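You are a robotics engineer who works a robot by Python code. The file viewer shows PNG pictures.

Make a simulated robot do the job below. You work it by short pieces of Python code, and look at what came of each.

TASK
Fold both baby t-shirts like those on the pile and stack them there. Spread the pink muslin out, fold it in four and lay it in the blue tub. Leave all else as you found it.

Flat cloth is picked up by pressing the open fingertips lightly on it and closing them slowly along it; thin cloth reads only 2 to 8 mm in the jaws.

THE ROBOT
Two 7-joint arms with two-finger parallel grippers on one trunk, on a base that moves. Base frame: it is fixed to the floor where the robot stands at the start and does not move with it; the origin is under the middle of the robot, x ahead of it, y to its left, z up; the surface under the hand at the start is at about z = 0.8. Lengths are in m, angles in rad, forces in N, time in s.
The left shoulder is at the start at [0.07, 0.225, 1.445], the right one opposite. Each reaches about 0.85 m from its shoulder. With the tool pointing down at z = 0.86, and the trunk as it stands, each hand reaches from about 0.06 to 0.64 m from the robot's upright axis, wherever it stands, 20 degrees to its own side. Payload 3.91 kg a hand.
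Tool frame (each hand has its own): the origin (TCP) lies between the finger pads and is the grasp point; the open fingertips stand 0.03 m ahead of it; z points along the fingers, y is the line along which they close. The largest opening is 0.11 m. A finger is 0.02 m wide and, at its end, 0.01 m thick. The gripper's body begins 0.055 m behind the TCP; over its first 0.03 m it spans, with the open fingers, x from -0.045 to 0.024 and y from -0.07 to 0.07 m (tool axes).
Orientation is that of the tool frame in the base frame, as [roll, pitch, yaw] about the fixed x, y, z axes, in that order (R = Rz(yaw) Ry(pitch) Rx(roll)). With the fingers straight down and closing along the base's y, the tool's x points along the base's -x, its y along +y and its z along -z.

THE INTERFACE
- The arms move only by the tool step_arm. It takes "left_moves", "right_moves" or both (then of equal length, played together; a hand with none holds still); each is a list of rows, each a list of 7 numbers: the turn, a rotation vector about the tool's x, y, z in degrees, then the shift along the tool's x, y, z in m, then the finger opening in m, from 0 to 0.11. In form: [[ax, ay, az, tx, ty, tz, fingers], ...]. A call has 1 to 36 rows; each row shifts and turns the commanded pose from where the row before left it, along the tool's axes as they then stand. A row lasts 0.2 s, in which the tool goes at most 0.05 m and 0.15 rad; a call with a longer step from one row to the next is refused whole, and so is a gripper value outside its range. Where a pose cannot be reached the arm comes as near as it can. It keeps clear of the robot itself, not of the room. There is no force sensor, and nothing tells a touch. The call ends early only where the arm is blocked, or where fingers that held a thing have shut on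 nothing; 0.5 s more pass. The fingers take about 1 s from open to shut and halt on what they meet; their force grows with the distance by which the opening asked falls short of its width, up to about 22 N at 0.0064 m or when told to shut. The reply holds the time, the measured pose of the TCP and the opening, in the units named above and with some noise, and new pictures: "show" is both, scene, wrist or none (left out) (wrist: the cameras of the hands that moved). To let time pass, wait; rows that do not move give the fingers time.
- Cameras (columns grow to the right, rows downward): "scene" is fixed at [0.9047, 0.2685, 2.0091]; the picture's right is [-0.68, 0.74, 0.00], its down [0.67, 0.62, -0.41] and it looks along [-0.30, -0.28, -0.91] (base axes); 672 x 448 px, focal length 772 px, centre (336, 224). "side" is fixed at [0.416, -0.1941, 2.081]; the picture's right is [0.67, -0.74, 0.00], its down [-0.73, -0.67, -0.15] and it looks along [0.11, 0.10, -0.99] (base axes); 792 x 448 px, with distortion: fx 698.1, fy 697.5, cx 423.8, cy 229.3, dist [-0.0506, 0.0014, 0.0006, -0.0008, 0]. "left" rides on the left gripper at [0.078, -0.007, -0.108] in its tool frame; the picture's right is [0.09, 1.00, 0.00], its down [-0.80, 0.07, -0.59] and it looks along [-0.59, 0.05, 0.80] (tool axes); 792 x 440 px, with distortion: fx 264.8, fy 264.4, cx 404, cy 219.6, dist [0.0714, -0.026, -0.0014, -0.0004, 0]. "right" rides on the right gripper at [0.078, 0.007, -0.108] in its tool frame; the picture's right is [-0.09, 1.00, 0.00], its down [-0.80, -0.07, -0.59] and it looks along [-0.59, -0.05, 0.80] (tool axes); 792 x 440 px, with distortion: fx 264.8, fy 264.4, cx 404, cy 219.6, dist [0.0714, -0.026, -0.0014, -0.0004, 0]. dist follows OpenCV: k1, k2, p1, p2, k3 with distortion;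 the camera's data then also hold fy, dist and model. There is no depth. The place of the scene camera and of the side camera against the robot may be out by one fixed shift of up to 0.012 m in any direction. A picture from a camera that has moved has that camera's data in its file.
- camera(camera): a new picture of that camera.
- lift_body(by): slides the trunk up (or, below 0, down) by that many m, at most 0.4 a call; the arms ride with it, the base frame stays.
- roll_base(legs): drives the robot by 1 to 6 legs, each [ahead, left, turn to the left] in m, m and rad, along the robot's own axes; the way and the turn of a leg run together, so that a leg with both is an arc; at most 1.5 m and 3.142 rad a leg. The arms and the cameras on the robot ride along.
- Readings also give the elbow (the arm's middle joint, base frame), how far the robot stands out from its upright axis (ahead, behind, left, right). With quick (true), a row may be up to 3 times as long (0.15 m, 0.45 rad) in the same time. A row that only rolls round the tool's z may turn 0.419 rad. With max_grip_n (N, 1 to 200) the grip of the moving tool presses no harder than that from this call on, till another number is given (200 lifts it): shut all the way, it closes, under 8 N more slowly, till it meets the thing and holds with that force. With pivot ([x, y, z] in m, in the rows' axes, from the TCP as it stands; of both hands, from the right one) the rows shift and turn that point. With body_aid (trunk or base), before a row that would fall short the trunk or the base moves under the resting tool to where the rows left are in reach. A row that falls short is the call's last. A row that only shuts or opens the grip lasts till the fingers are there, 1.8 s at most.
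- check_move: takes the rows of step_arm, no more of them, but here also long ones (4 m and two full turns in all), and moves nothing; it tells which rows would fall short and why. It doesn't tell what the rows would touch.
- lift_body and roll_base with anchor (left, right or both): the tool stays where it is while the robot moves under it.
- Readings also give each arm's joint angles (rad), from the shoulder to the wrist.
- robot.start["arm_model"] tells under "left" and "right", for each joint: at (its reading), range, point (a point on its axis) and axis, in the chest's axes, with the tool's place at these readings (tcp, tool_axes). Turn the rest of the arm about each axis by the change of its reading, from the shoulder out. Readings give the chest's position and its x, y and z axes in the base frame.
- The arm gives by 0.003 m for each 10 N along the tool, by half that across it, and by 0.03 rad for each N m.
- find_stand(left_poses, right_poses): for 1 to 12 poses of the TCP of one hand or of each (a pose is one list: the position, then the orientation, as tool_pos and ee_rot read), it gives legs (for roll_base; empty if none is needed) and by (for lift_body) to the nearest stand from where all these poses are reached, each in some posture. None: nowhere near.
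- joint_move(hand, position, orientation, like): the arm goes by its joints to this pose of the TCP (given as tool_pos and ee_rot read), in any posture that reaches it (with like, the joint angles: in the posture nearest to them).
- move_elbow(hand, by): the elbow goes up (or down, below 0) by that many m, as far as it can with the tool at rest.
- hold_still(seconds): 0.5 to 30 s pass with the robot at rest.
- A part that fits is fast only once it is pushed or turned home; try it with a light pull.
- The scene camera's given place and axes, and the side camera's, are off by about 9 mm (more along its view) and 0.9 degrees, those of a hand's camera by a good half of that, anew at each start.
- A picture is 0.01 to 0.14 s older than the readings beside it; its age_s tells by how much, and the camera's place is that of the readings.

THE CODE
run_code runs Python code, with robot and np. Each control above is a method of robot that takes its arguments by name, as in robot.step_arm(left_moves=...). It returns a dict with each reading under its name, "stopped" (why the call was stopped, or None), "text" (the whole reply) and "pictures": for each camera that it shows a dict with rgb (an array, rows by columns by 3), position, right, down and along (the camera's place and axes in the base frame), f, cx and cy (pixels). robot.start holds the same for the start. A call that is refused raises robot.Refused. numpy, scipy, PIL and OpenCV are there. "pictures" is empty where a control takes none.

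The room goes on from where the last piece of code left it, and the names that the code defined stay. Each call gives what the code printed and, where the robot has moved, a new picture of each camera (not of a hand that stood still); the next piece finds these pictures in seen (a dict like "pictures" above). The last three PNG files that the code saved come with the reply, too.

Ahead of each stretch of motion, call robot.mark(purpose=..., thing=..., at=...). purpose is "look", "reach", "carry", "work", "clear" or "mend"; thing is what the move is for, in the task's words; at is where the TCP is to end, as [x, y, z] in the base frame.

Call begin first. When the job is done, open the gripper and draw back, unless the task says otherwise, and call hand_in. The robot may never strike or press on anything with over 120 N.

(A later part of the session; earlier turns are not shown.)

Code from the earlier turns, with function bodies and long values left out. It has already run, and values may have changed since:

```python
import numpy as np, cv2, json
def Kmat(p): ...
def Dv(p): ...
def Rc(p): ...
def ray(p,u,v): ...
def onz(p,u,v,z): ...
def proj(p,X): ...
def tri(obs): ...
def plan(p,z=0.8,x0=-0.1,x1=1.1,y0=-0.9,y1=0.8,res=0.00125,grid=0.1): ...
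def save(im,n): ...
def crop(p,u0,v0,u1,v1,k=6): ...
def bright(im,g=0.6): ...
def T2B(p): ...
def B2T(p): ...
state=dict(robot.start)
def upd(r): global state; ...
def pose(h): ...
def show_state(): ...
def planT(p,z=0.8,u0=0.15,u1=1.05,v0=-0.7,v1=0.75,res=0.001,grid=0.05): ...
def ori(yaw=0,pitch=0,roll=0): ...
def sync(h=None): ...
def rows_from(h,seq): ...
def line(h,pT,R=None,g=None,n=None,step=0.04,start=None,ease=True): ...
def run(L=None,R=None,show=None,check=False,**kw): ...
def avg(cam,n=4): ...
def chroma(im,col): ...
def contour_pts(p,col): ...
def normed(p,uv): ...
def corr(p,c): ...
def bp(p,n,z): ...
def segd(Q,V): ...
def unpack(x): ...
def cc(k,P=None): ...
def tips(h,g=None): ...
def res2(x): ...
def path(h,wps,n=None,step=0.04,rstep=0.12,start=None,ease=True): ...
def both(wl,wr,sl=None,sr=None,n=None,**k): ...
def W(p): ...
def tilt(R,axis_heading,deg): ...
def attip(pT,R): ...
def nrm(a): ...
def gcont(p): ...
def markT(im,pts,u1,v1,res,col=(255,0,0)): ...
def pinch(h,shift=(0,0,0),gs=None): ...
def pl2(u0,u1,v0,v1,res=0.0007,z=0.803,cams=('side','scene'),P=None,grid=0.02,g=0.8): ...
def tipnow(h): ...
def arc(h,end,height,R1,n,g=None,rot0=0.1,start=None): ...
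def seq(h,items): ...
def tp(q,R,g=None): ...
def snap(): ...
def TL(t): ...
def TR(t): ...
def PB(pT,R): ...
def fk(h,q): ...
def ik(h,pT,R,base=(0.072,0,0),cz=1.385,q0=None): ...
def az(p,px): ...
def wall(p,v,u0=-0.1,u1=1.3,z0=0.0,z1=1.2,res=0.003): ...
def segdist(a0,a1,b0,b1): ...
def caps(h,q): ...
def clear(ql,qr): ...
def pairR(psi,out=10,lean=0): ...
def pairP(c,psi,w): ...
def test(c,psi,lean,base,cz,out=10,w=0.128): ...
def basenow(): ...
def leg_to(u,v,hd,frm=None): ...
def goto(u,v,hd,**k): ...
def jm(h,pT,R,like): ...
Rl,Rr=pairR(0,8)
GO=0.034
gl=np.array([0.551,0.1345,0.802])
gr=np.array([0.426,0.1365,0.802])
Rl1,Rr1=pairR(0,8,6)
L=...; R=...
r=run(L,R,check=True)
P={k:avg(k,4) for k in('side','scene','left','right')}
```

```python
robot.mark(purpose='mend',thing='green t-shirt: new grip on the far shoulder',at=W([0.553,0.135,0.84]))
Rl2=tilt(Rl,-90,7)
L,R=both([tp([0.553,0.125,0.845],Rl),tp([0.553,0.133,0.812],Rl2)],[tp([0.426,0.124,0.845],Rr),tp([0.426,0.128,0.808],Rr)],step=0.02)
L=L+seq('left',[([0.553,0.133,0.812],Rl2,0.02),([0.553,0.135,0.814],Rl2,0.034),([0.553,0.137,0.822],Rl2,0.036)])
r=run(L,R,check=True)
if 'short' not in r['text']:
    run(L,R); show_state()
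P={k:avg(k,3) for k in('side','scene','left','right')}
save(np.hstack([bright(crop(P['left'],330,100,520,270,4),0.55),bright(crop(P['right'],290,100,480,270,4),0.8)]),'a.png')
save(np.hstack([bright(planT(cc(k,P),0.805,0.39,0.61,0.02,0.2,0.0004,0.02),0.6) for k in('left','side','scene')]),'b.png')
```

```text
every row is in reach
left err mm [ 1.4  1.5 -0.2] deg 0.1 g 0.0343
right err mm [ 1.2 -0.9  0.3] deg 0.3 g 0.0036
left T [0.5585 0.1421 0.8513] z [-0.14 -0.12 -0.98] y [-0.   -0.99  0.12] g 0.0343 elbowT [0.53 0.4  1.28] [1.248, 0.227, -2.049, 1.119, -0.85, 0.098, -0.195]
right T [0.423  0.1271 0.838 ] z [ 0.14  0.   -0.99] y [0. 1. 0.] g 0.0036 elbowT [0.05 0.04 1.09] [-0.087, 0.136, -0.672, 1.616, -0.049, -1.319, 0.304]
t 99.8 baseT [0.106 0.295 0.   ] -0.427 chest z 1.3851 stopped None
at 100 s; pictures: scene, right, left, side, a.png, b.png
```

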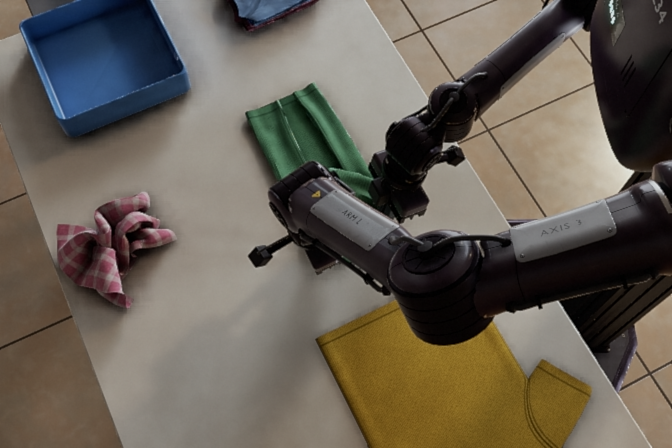

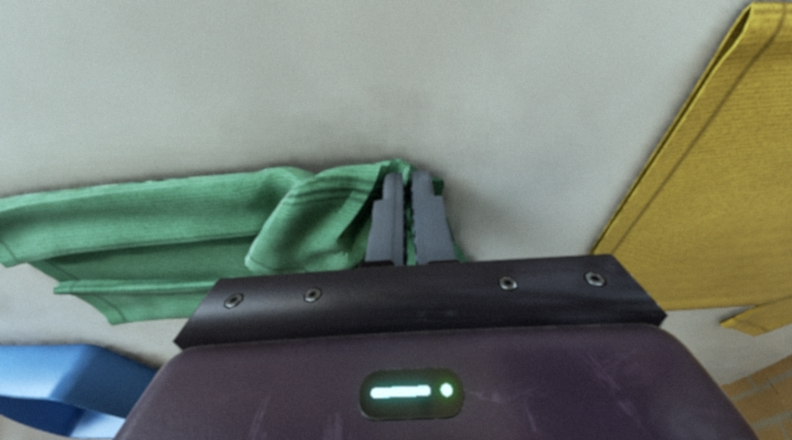

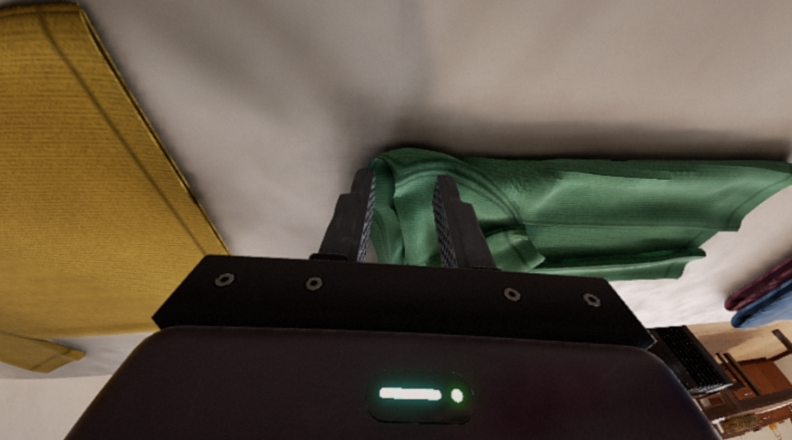

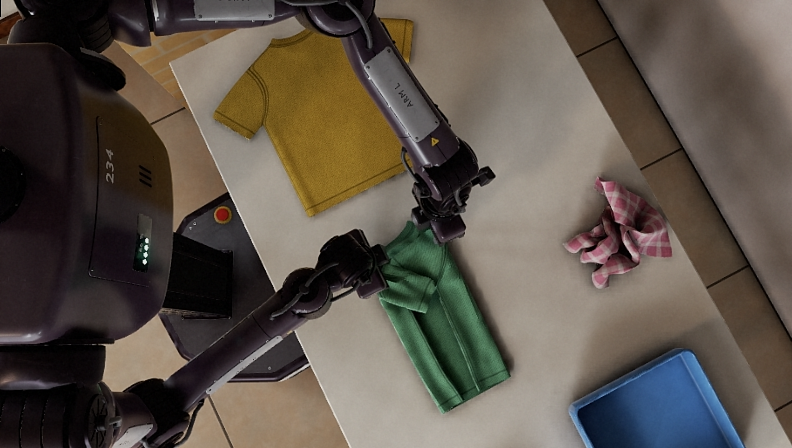

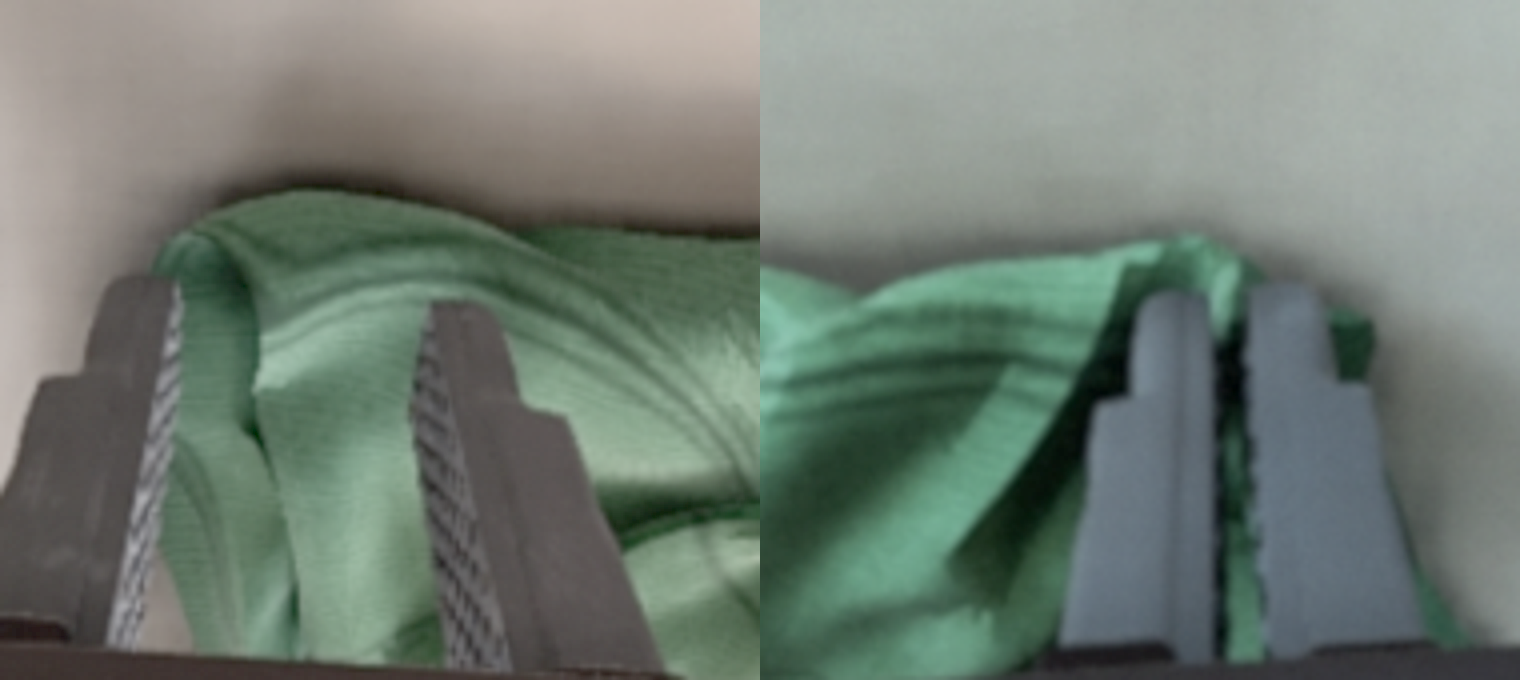

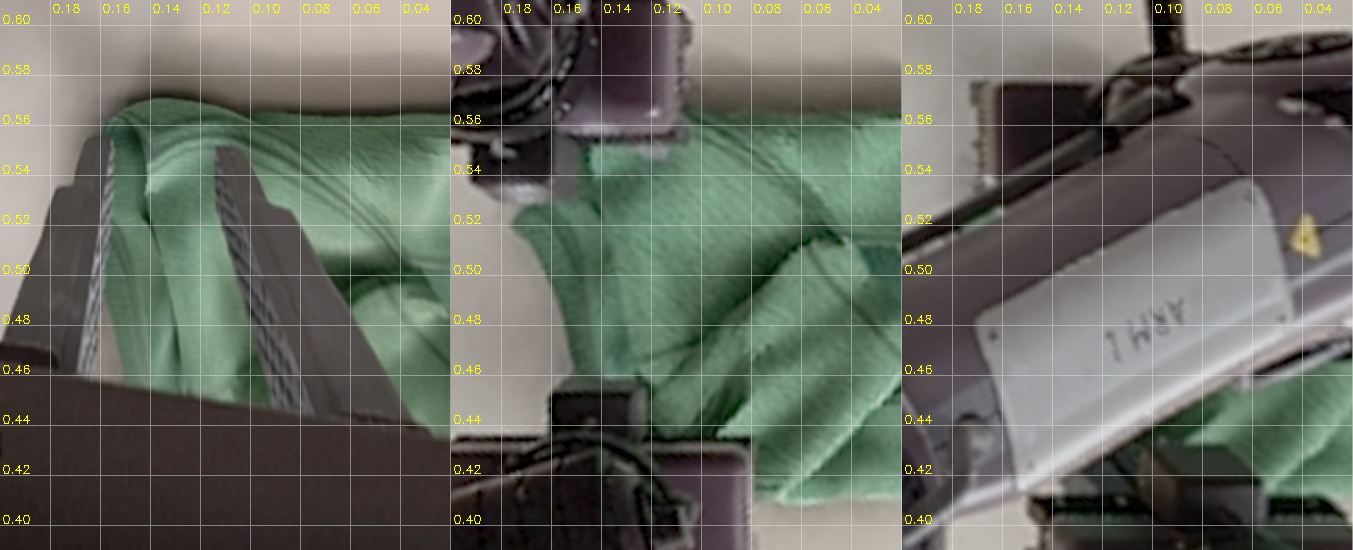

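```python
L=seq('left',[([0.551,0.1415,0.815],Rl2,0.036),([0.551,0.142,0.807],Rl2,0.036),([0.551,0.142,0.8025],Rl2,0.036),([0.551,0.142,0.8025],Rl2,0.036)])
run(L); 
run(pinch('left',[0,-0.013,-0.001])); show_state()
P={k:avg(k,3) for k in('left',)}
save(bright(crop(P['left'],330,100,520,270,5),0.55),'a.png')
```

```text
left err mm [1.2 0.6 1.7] deg 0.1 g 0.0343
left err mm [1.9 0.8 2.5] deg 0.3 g 0.0065
left T [0.5571 0.1334 0.8335] z [-0.14 -0.12 -0.98] y [-0.   -0.99  0.13] g 0.0065 elbowT [0.52 0.38 1.27] [1.203, 0.168, -2.058, 1.011, -0.829, 0.124, -0.223]
right T [0.4226 0.1275 0.8378] z [ 0.14 -0.   -0.99] y [ 0.  1. -0.] g 0.0036 elbowT [0.05 0.04 1.09] [-0.087, 0.136, -0.672, 1.614, -0.051, -1.319, 0.304]
t 102.9 baseT [0.106 0.295 0.   ] -0.427 chest z 1.3851 stopped None
at 103 s; pictures: scene, left, side, a.png
```

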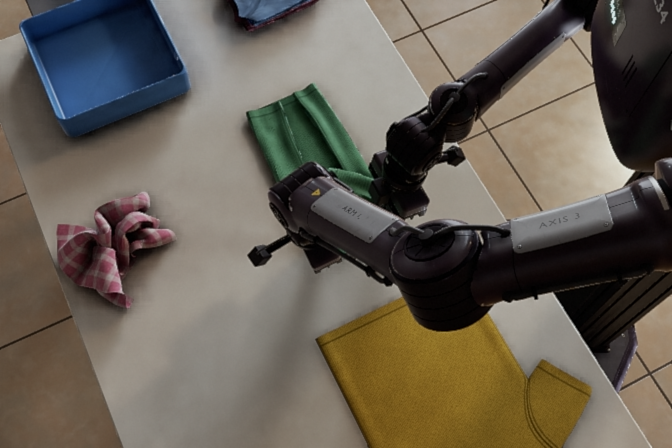

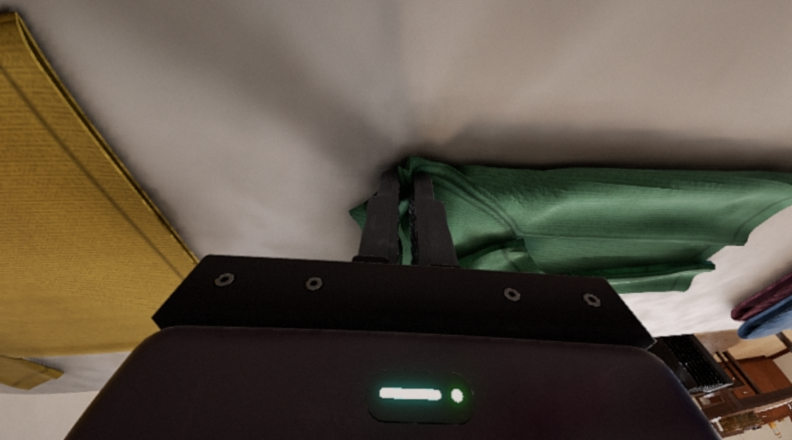

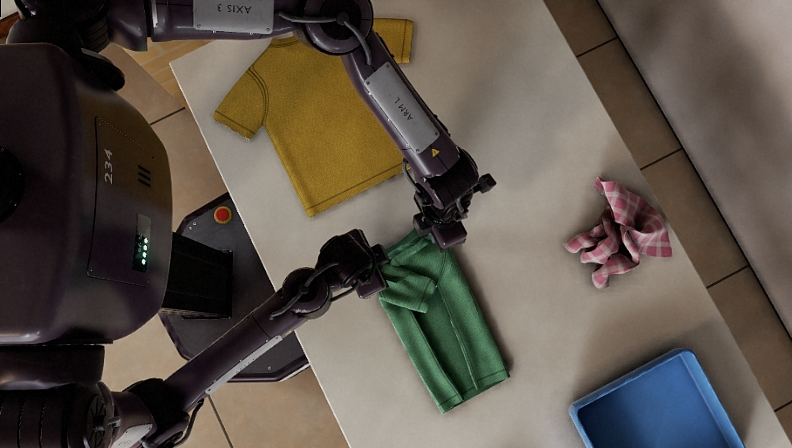

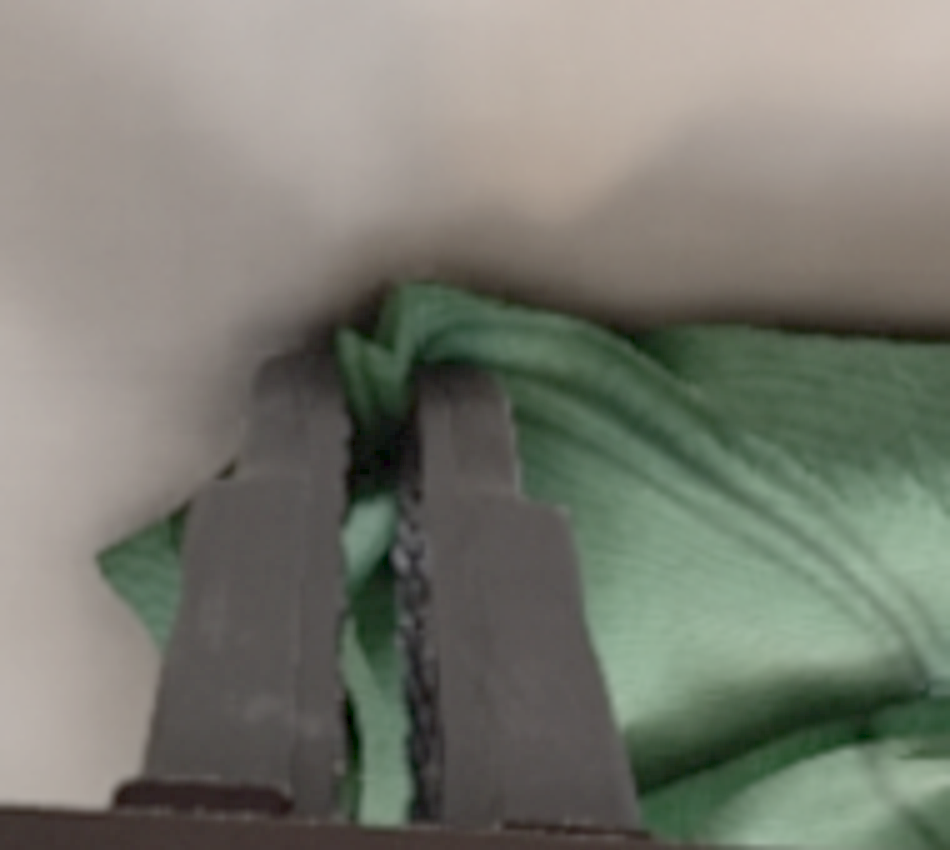

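```python
robot.mark(purpose='work',thing='green t-shirt: fold the top half onto the hem',at=W([0.49,-0.132,0.85]))
L,R=both([tp([0.552,0.122,0.84],Rl),tp([0.553,0.08,0.91],Rl1)],[tp([0.426,0.121,0.84],Rr),tp([0.425,0.08,0.91],Rr1)],step=0.02)
r=run(L,R,check=True)
if 'short' not in r['text']:
    run(L,R); show_state()
P={k:avg(k,2) for k in('side','scene','left','right')}
save(np.hstack([bright(crop(P['left'],330,100,520,270,4),0.55),bright(crop(P['right'],290,100,480,270,4),0.8)]),'a.png')
save(np.hstack([bright(planT(cc(k,P),0.803,0.39,0.61,-0.22,0.0,0.0005,0.02),0.6) for k in('left','right','side')]),'b.png')
```

```text
every row is in reach
left err mm [ 1.7  1.5 -0.5] deg 0.2 g 0.0048
right err mm [ 0.6 -0.5 -0.1] deg 0.5 g 0.0036
left T [0.5589 0.0784 0.939 ] z [-0.14  0.1  -0.99] y [-0.   -0.99 -0.1 ] g 0.0048 elbowT [0.5  0.3  1.32] [1.4, -0.127, -2.077, 0.813, -1.215, 0.318, -0.129]
right T [0.4214 0.0764 0.9394] z [ 0.14  0.1  -0.99] y [-0.   1.   0.1] g 0.0036 elbowT [0.04 0.1  1.09] [-0.223, -0.061, -0.3, 1.927, -0.208, -1.6, 0.054]
t 105.5 baseT [0.106 0.295 0.   ] -0.427 chest z 1.3851 stopped None
at 106 s; pictures: scene, right, left, side, a.png, b.png
```

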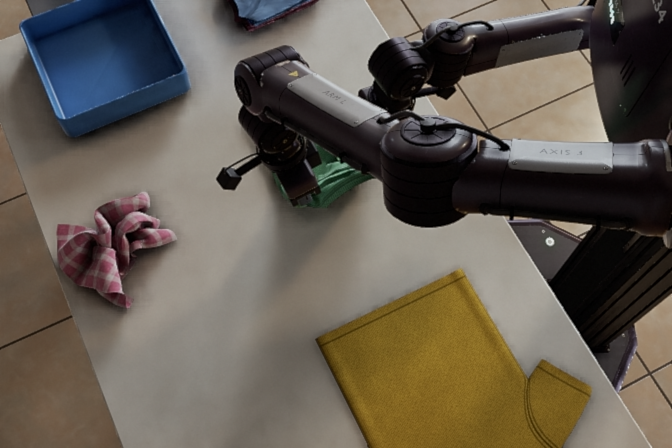

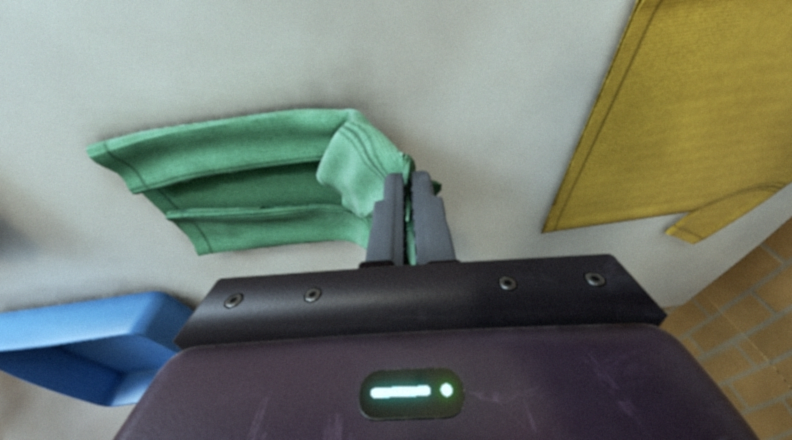

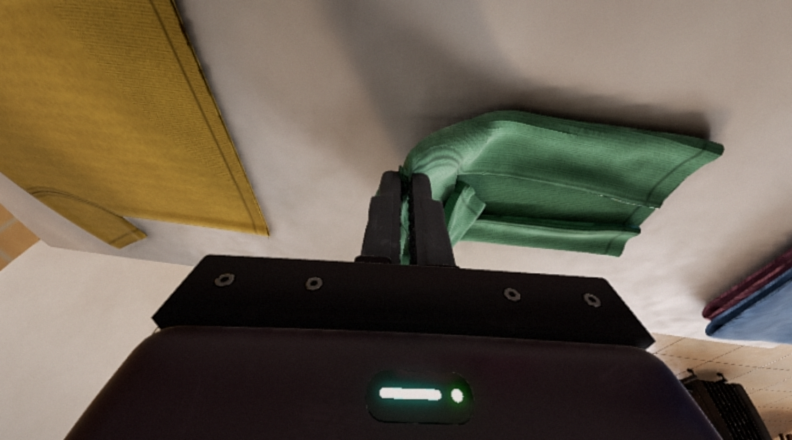

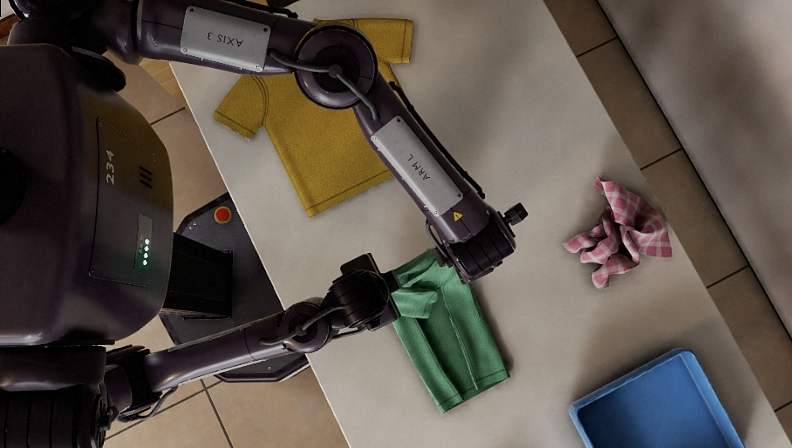

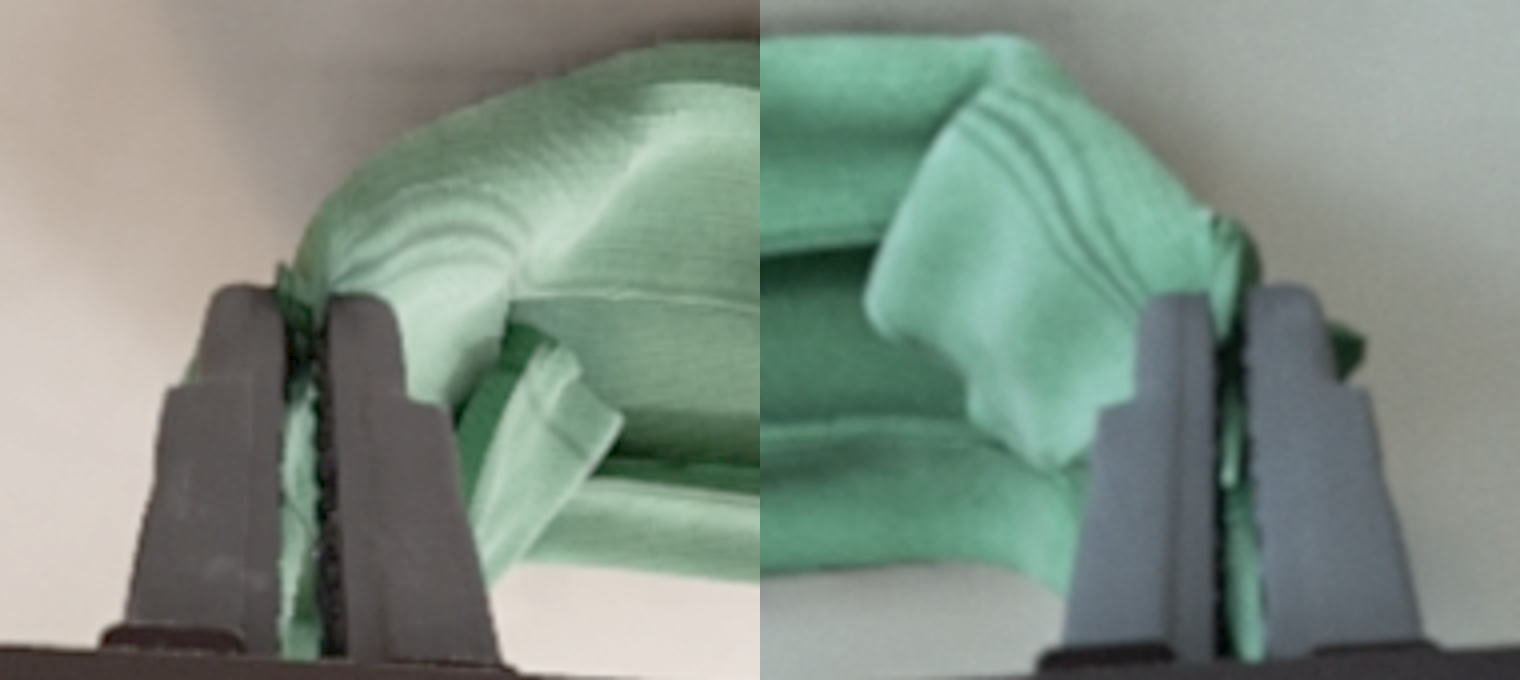

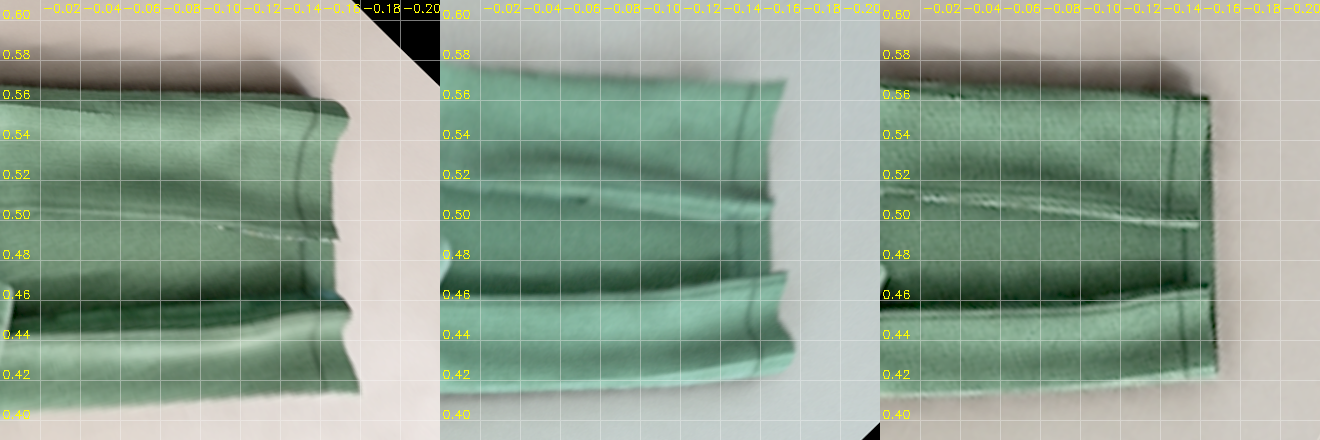

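```python
for lean in(25,18,12):
    Rl3,Rr3=pairR(0,8,lean); Rlm,Rrm=pairR(0,8,(lean+6)/2)
    dv=0.17
    L,R=both([tp([0.554,-0.117+dv,0.872],Rlm),tp([0.554,-0.133+dv,0.826],Rl3)],[tp([0.428,-0.117+dv,0.872],Rrm),tp([0.429,-0.133+dv,0.826],Rr3)],step=0.018)
    r=run(L,R,check=True)
    if 'short' not in r['text']: break
print(lean)
if 'short' not in r['text']:
    b=basenow(); goto(b[0],b[1]-dv,np.degrees(b[2]))
    print(tipnow('left'),tipnow('right'))
    L,R=both([tp([0.553,-0.117,0.872],Rlm),tp([0.553,-0.133,0.826],Rl3)],[tp([0.428,-0.117,0.872],Rrm),tp([0.429,-0.133,0.826],Rr3)],step=0.018)
    r=run(L,R,check=True)
    if 'short' not in r['text']: run(L,R); show_state()
P={k:avg(k,2) for k in('side','scene','left','right')}
save(np.hstack([bright(planT(cc(k,P),0.81,0.37,0.61,-0.22,0.04,0.0005,0.02),0.6) for k in('left','right','side')]),'b.png')
```

```text
left hand would fall short: row 2, 3, 4, 5, 6, 7 (row 2: the arm would meet the robot's body; short by 0.009 m and 0.035 rad; no clear posture reaches the last pose from here; it does with the base 0.071 m ahead and -0.071 to the left and the trunk moved by -0.15; with body_aid the robot looks for a place from which the rows are in reach)
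right hand would fall short: row 3, 4, 5, 6, 7 (row 3: the arm would meet the robot's body; short by 0.016 m and 0.052 rad; another posture of the arm reaches the last pose; with body_aid the robot looks for a place from which the rows are in reach)
left hand would fall short: row 2, 3, 4, 5, 6, 7 (row 2: the arm would meet the robot's body; short by 0.004 m and 0.017 rad; no clear posture reaches the last pose from here; it does with the base 0.0 m ahead and -0.1 to the left and the trunk moved by -0.15; it does with the tool turned by [-0.471, -0.209, -0.07] rad about the base axes; with body_aid the robot looks for a place from which the rows are in reach)
right hand would fall short: row 3, 4, 5, 6, 7 (row 3: the arm would meet the robot's body; short by 0.016 m and 0.035 rad; another posture of the arm reaches the last pose; with body_aid the robot looks for a place from which the rows are in reach)
left hand would fall short: row 3, 4, 5, 6, 7 (row 3: the arm would meet the robot's body; short by 0.014 m and 0.017 rad; the last pose is in reach with the trunk moved by -0.45 m; with body_aid the robot looks for a place from which the rows are in reach)
right hand would fall short: row 4, 5, 6, 7 (row 4: the arm would meet the robot's body; short by 0.012 m and 0.017 rad; another posture of the arm reaches the last pose; with body_aid the robot looks for a place from which the rows are in reach)
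12
at 106 s; pictures: scene, side, b.png
```

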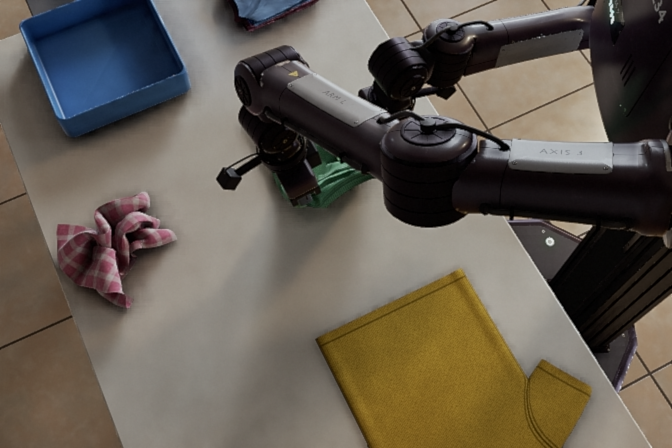

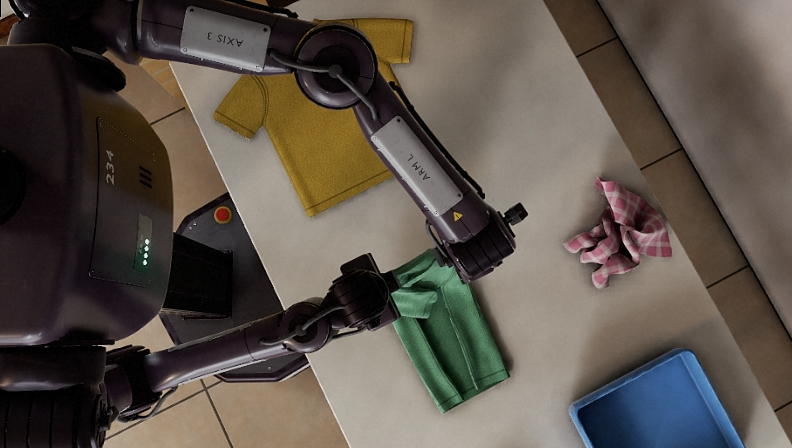

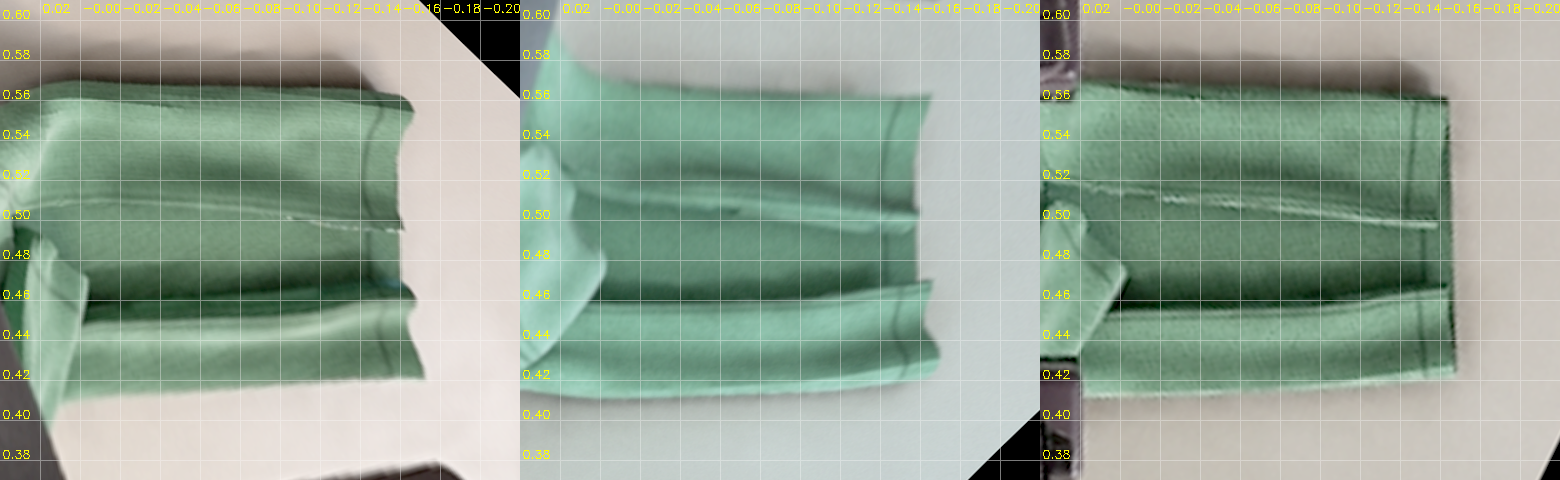

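```python
for ex in(0.07,0.10,0.13):
  for lean in(25,18):
    Rl3,Rr3=pairR(0,8,lean); Rlm,Rrm=pairR(0,8,(lean+6)/2)
    d2=dv+ex
    L,R=both([tp([0.553,0.08+ex,0.91],Rl1),tp([0.554,-0.117+d2,0.872],Rlm),tp([0.554,-0.133+d2,0.826],Rl3),tp([0.554,-0.16+d2,0.835],Rl3)],[tp([0.425,0.08+ex,0.91],Rr1),tp([0.428,-0.117+d2,0.872],Rrm),tp([0.429,-0.133+d2,0.826],Rr3),tp([0.429,-0.16+d2,0.835],Rr3)],step=0.018)
    print(ex,lean,len(L)); r=robot.check_move(left_moves=rows_from('left',L),right_moves=rows_from('right',R)); print('   ',[l[:130] for l in r['text'].split('\n')])
```

```text
0.07 25 13
    ["left hand would fall short: row 8, 9, 10, 11, 12, 13 (row 8: the arm would meet the robot's body; short by 0.004 m and 0.017 rad; ", "right hand would fall short: row 7, 8, 9, 10, 11 (row 7: the arm would meet the robot's body; short by 0.01 m and 0.017 rad; anoth"]
0.07 18 13
    ["left hand would fall short: row 9, 10, 11, 12, 13 (row 9: the arm would meet the robot's body; short by 0.008 m and 0.017 rad; no ", "right hand would fall short: row 11 (row 11: the arm would meet the robot's body; short by 0.006 m and 0.017 rad; another posture "]
0.1 25 15
    ["left hand would fall short: row 11, 12, 13, 14, 15 (row 11: the arm can't take that pose from this posture; short by 0.008 m and 0", "right hand would fall short: row 9 (row 9: the arm would meet the robot's body; short by 0.004 m and 0.017 rad; another posture of"]
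0.1 18 15
    ["left hand would fall short: row 12, 13, 14, 15 (row 12: the arm would meet the robot's body; short by 0.004 m and 0.0 rad; another", "right hand would fall short: row 15 (row 15: the arm would meet the robot's body; short by 0.006 m and 0.0 rad; another posture of"]
0.13 25 17
    ["left hand would fall short: row 14, 15, 16, 17 (row 14: the arm can't take that pose from this posture; short by 0.007 m and 0.017"]
0.13 18 17
    ["left hand would fall short: row 17 (row 17: the arm would meet the robot's body; short by 0.013 m and 0.0 rad; another posture of "]
at 106 s; pictures: scene, side
```

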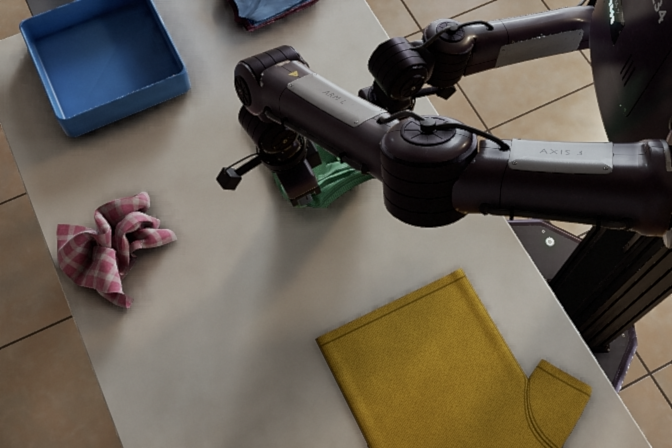

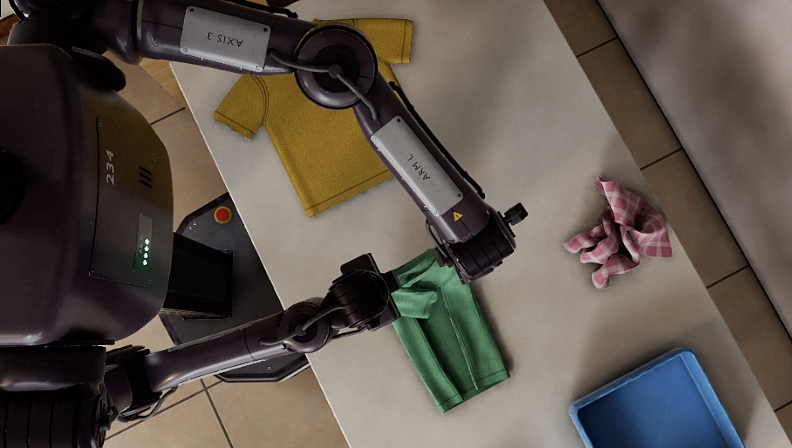

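```python
b=basenow(); goto(b[0],b[1]-0.165,np.degrees(b[2])); print(tipnow('left'),tipnow('right'))
b=basenow(); goto(b[0],b[1]-0.14,np.degrees(b[2]),anchor='both'); print(tipnow('left'),tipnow('right')); show_state()
for lean in(20,15,10):
    Rl3,Rr3=pairR(0,8,lean); Rlm,Rrm=pairR(0,8,(lean+6)/2)
    L,R=both([tp([0.553,-0.116,0.872],Rlm),tp([0.553,-0.132,0.826],Rl3)],[tp([0.428,-0.116,0.872],Rrm),tp([0.429,-0.132,0.826],Rr3)],step=0.018)
    r=run(L,R,check=True)
    if 'short' not in r['text']: run(L,R); show_state(); break
P={k:avg(k,2) for k in('side','scene','left','right')}
save(np.hstack([bright(planT(cc(k,P),0.81,0.37,0.61,-0.22,0.04,0.0005,0.02),0.6) for k in('left','right','scene')]),'b.png')
```

```text
base [ 0.099  0.131 -0.431] None
[ 0.55414216 -0.08148669  0.90945586] [ 0.42520888 -0.08415456  0.9098833 ]
base [ 0.102 -0.003 -0.43 ] None
[ 0.55235417 -0.07861801  0.91004669] [ 0.42418686 -0.08081957  0.90997091]
left T [ 0.5566 -0.0816  0.9396] z [-0.14  0.1  -0.99] y [-0.   -0.99 -0.1 ] g 0.0048 elbowT [0.55 0.14 1.34] [1.456, 0.389, -2.032, 1.443, -1.168, 0.086, -0.065]
right T [ 0.4198 -0.0838  0.9395] z [ 0.15  0.1  -0.98] y [0.   0.99 0.1 ] g 0.0036 elbowT [ 0.05 -0.23  1.08] [-0.099, 0.038, -0.792, 1.841, -0.065, -1.569, 0.428]
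t 111.2 baseT [ 0.102 -0.003  0.   ] -0.43 chest z 1.3851 stopped None
every row is in reach
left err mm [-0.9 -1.9  0.4] deg 0.2 g 0.0046
right err mm [-0.1  0.1  0.8] deg 0.2 g 0.0036
left T [ 0.5562 -0.1441  0.8543] z [-0.14  0.34 -0.93] y [ 0.   -0.94 -0.34] g 0.0046 elbowT [ 0.45 -0.03  1.26] [1.183, -0.298, -2.475, 0.471, -1.22, 0.538, -0.178]
right T [ 0.4247 -0.142   0.8547] z [ 0.14  0.34 -0.93] y [-0.    0.94  0.34] g 0.0036 elbowT [ 0.06 -0.19  1.09] [-0.169, -0.138, -0.208, 1.569, -0.808, -1.29, 0.562]
t 115.0 baseT [ 0.102 -0.003  0.   ] -0.43 chest z 1.3854 stopped None
at 115 s; pictures: scene, right, left, side, b.png
```

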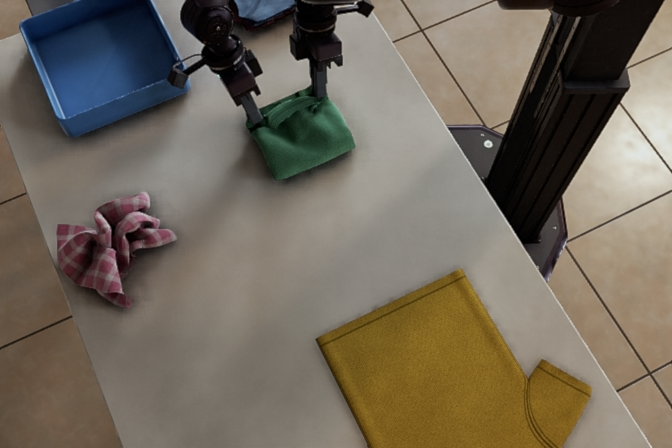

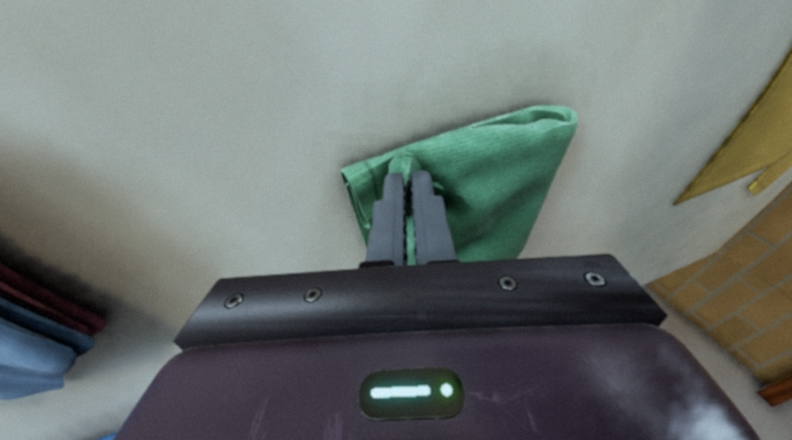

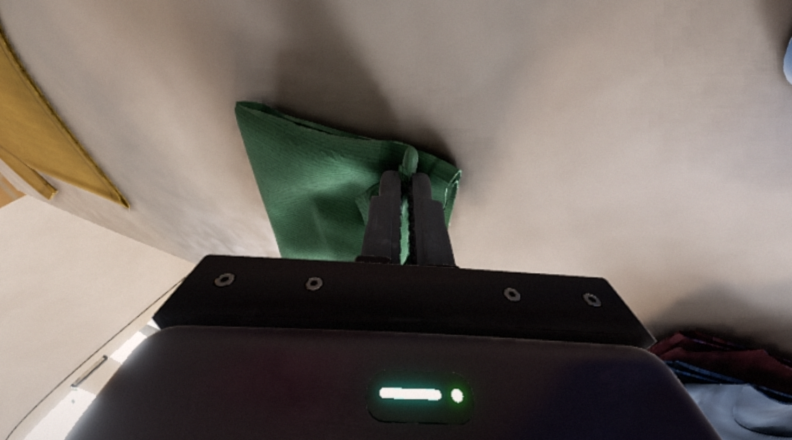

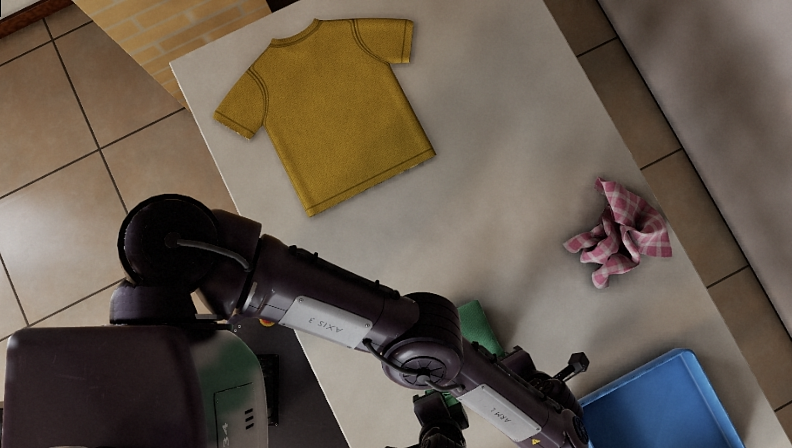

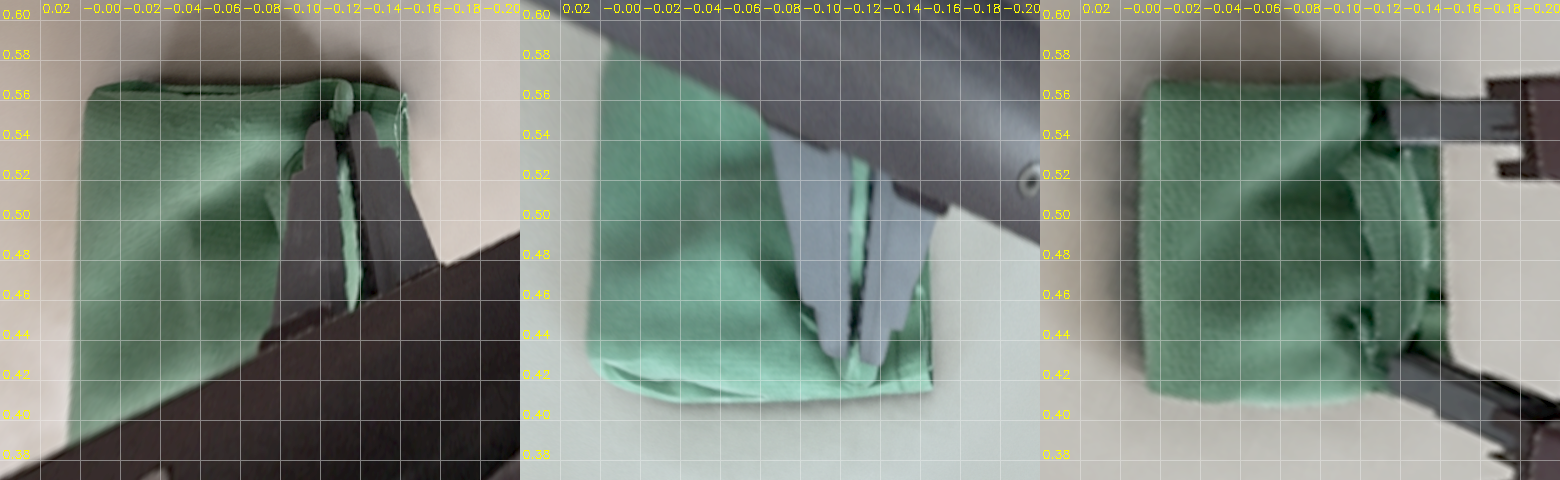

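```python
robot.mark(purpose='clear',thing='green t-shirt: let go of the shoulders',at=W([0.49,-0.17,0.88]))
def pairseq(items,ul=0.553,ur=0.429,out=8):
    L=[];R=[]
    for v,z_,lean,g_ in items:
        a,b_=pairR(0,out,lean); L.append(([ul,v,z_],a,g_));R.append(([ur,v,z_],b_,g_))
    return seq('left',L),seq('right',R)
L,R=pairseq([(-0.134,0.822,20,0),(-0.134,0.821,20,0.02),(-0.134,0.821,20,0.022),(-0.136,0.822,19,0.022),(-0.144,0.823,16,0.022),(-0.155,0.825,12,0.022),(-0.167,0.829,8,0.022),(-0.176,0.838,4,0.026),(-0.178,0.852,1,0.03)])
r=run(L,R,check=True)
if 'short' not in r['text']: run(L,R); show_state()
P={k:avg(k,3) for k in('side','scene','left','right')}
save(np.hstack([bright(planT(cc(k,P),0.815,0.37,0.61,-0.22,0.04,0.0005,0.02),0.6) for k in('left','right','scene')]),'b.png')
```

```text
every row is in reach
left err mm [-0.7 -1.1  1.7] deg 0.2 g 0.0295
right err mm [-0.3  0.   0.5] deg 0.1 g 0.0295
left T [ 0.5565 -0.1796  0.8834] z [-0.14  0.02 -0.99] y [-0.   -1.   -0.02] g 0.0295 elbowT [0.52 0.05 1.31] [1.34, 0.063, -2.119, 1.021, -1.0, 0.213, -0.094]
right T [ 0.4245 -0.1785  0.8822] z [ 0.14  0.02 -0.99] y [-0.    1.    0.02] g 0.0295 elbowT [ 0.05 -0.26  1.09] [-0.065, 0.133, -0.562, 1.721, -0.541, -1.428, 0.684]
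t 118.4 baseT [ 0.102 -0.003  0.   ] -0.43 chest z 1.3854 stopped None
at 118 s; pictures: scene, right, left, side, b.png
```

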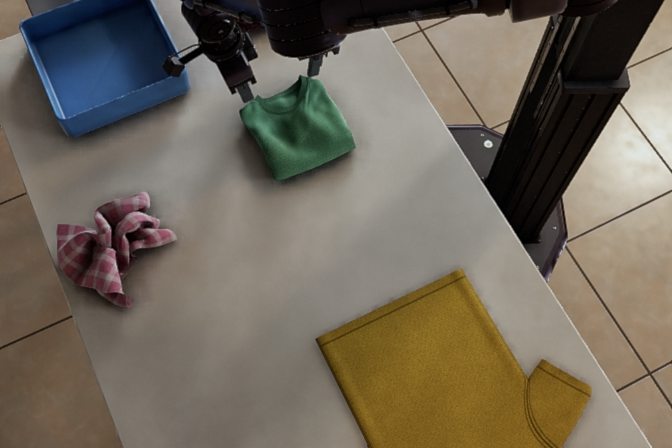

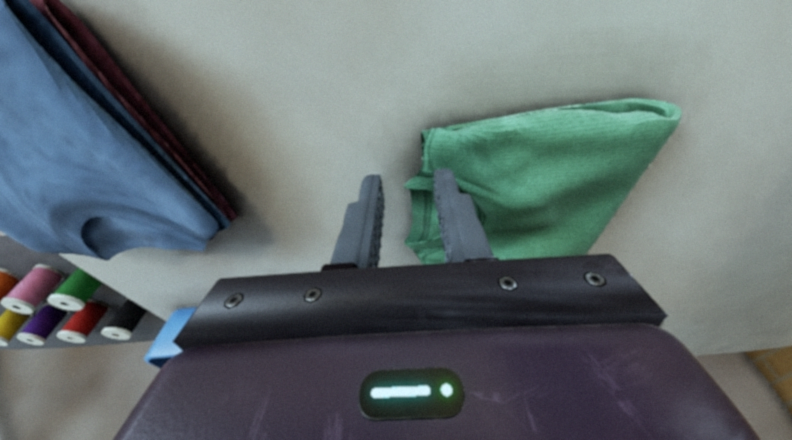

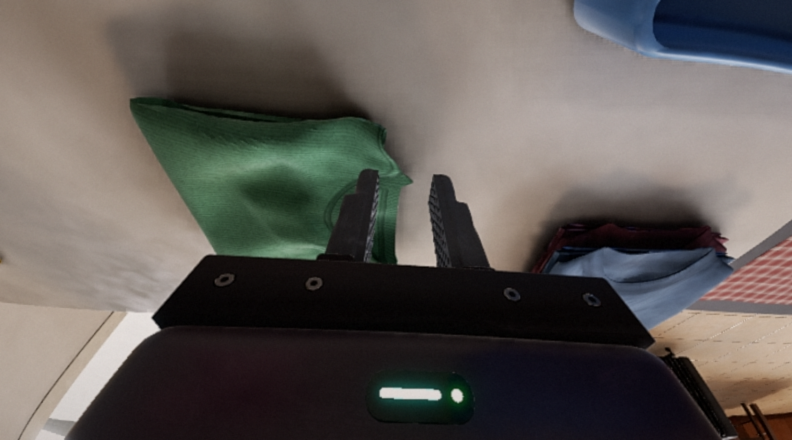

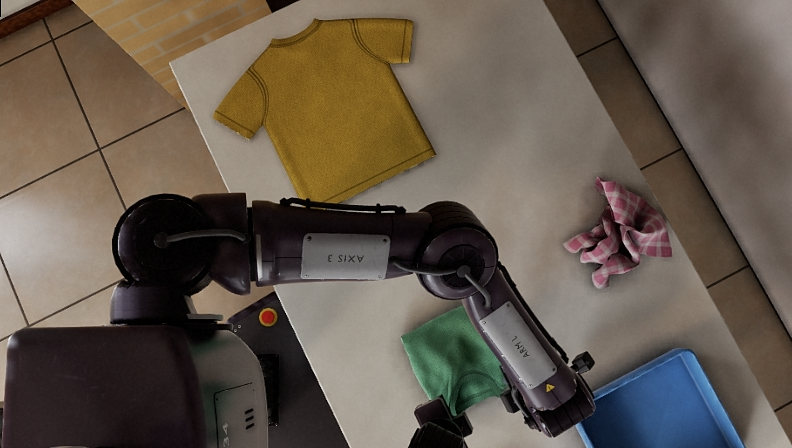

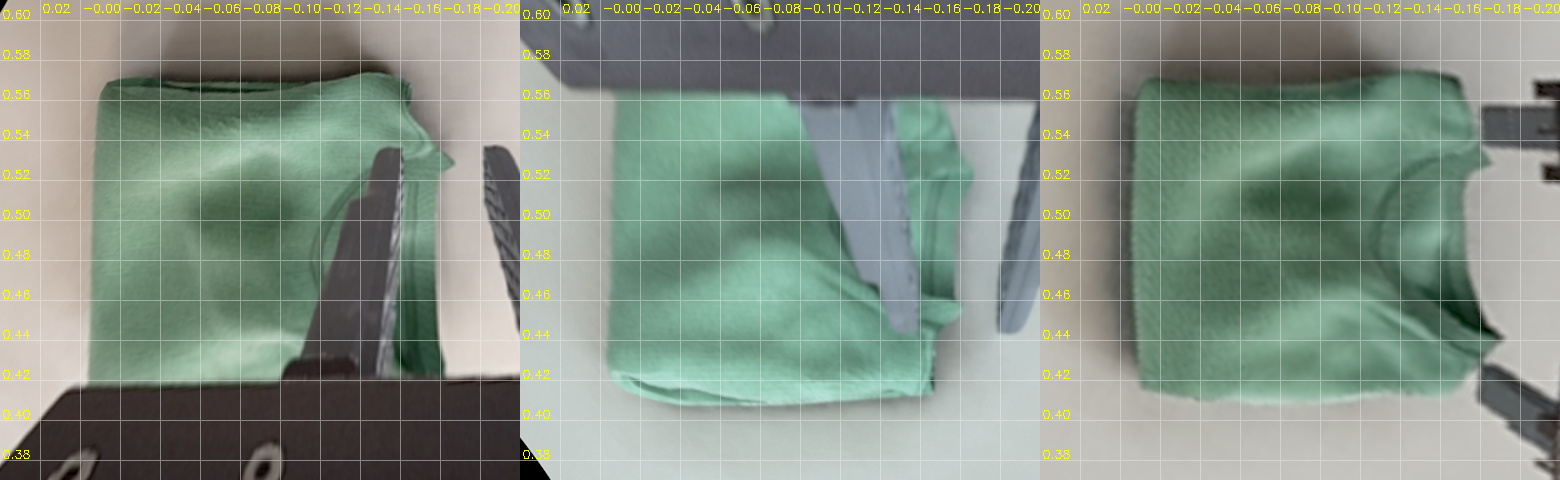

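```python
robot.mark(purpose='reach',thing='folded green t-shirt, shoulders and hem',at=W([0.49,-0.155,0.835]))
UL,UR=0.549,0.433
L,R=pairseq([(-0.168,0.853,4,0.04),(-0.157,0.846,8,0.042),(-0.153,0.832,11,0.042),(-0.152,0.818,12,0.042),(-0.152,0.809,12,0.042),(-0.152,0.806,12,0.042)],UL,UR)
r=run(L,R,check=True)
if 'short' not in r['text']: run(L,R); show_state()
P={k:avg(k,2) for k in('left','right')}
save(np.hstack([bright(crop(P['left'],310,100,500,270,4),0.55),bright(crop(P['right'],310,100,500,270,4),0.8)]),'a.png')
```

```text
every row is in reach
left err mm [-0.2 -2.2  1.5] deg 0.2 g 0.0415
right err mm [-0.2  0.1  1.8] deg 0.3 g 0.0415
left T [ 0.5529 -0.1604  0.8366] z [-0.14  0.21 -0.97] y [ 0.   -0.98 -0.21] g 0.0415 elbowT [ 0.46 -0.01  1.26] [1.164, -0.194, -2.234, 0.546, -1.157, 0.323, -0.234]
right T [ 0.4286 -0.1581  0.8369] z [ 0.14  0.21 -0.97] y [-0.    0.98  0.21] g 0.0415 elbowT [ 0.06 -0.23  1.08] [-0.11, 0.01, -0.4, 1.548, -0.606, -1.25, 0.571]
t 120.1 baseT [ 0.102 -0.003  0.   ] -0.43 chest z 1.3845 stopped None
at 123 s; pictures: scene, right, left, side, a.png
```

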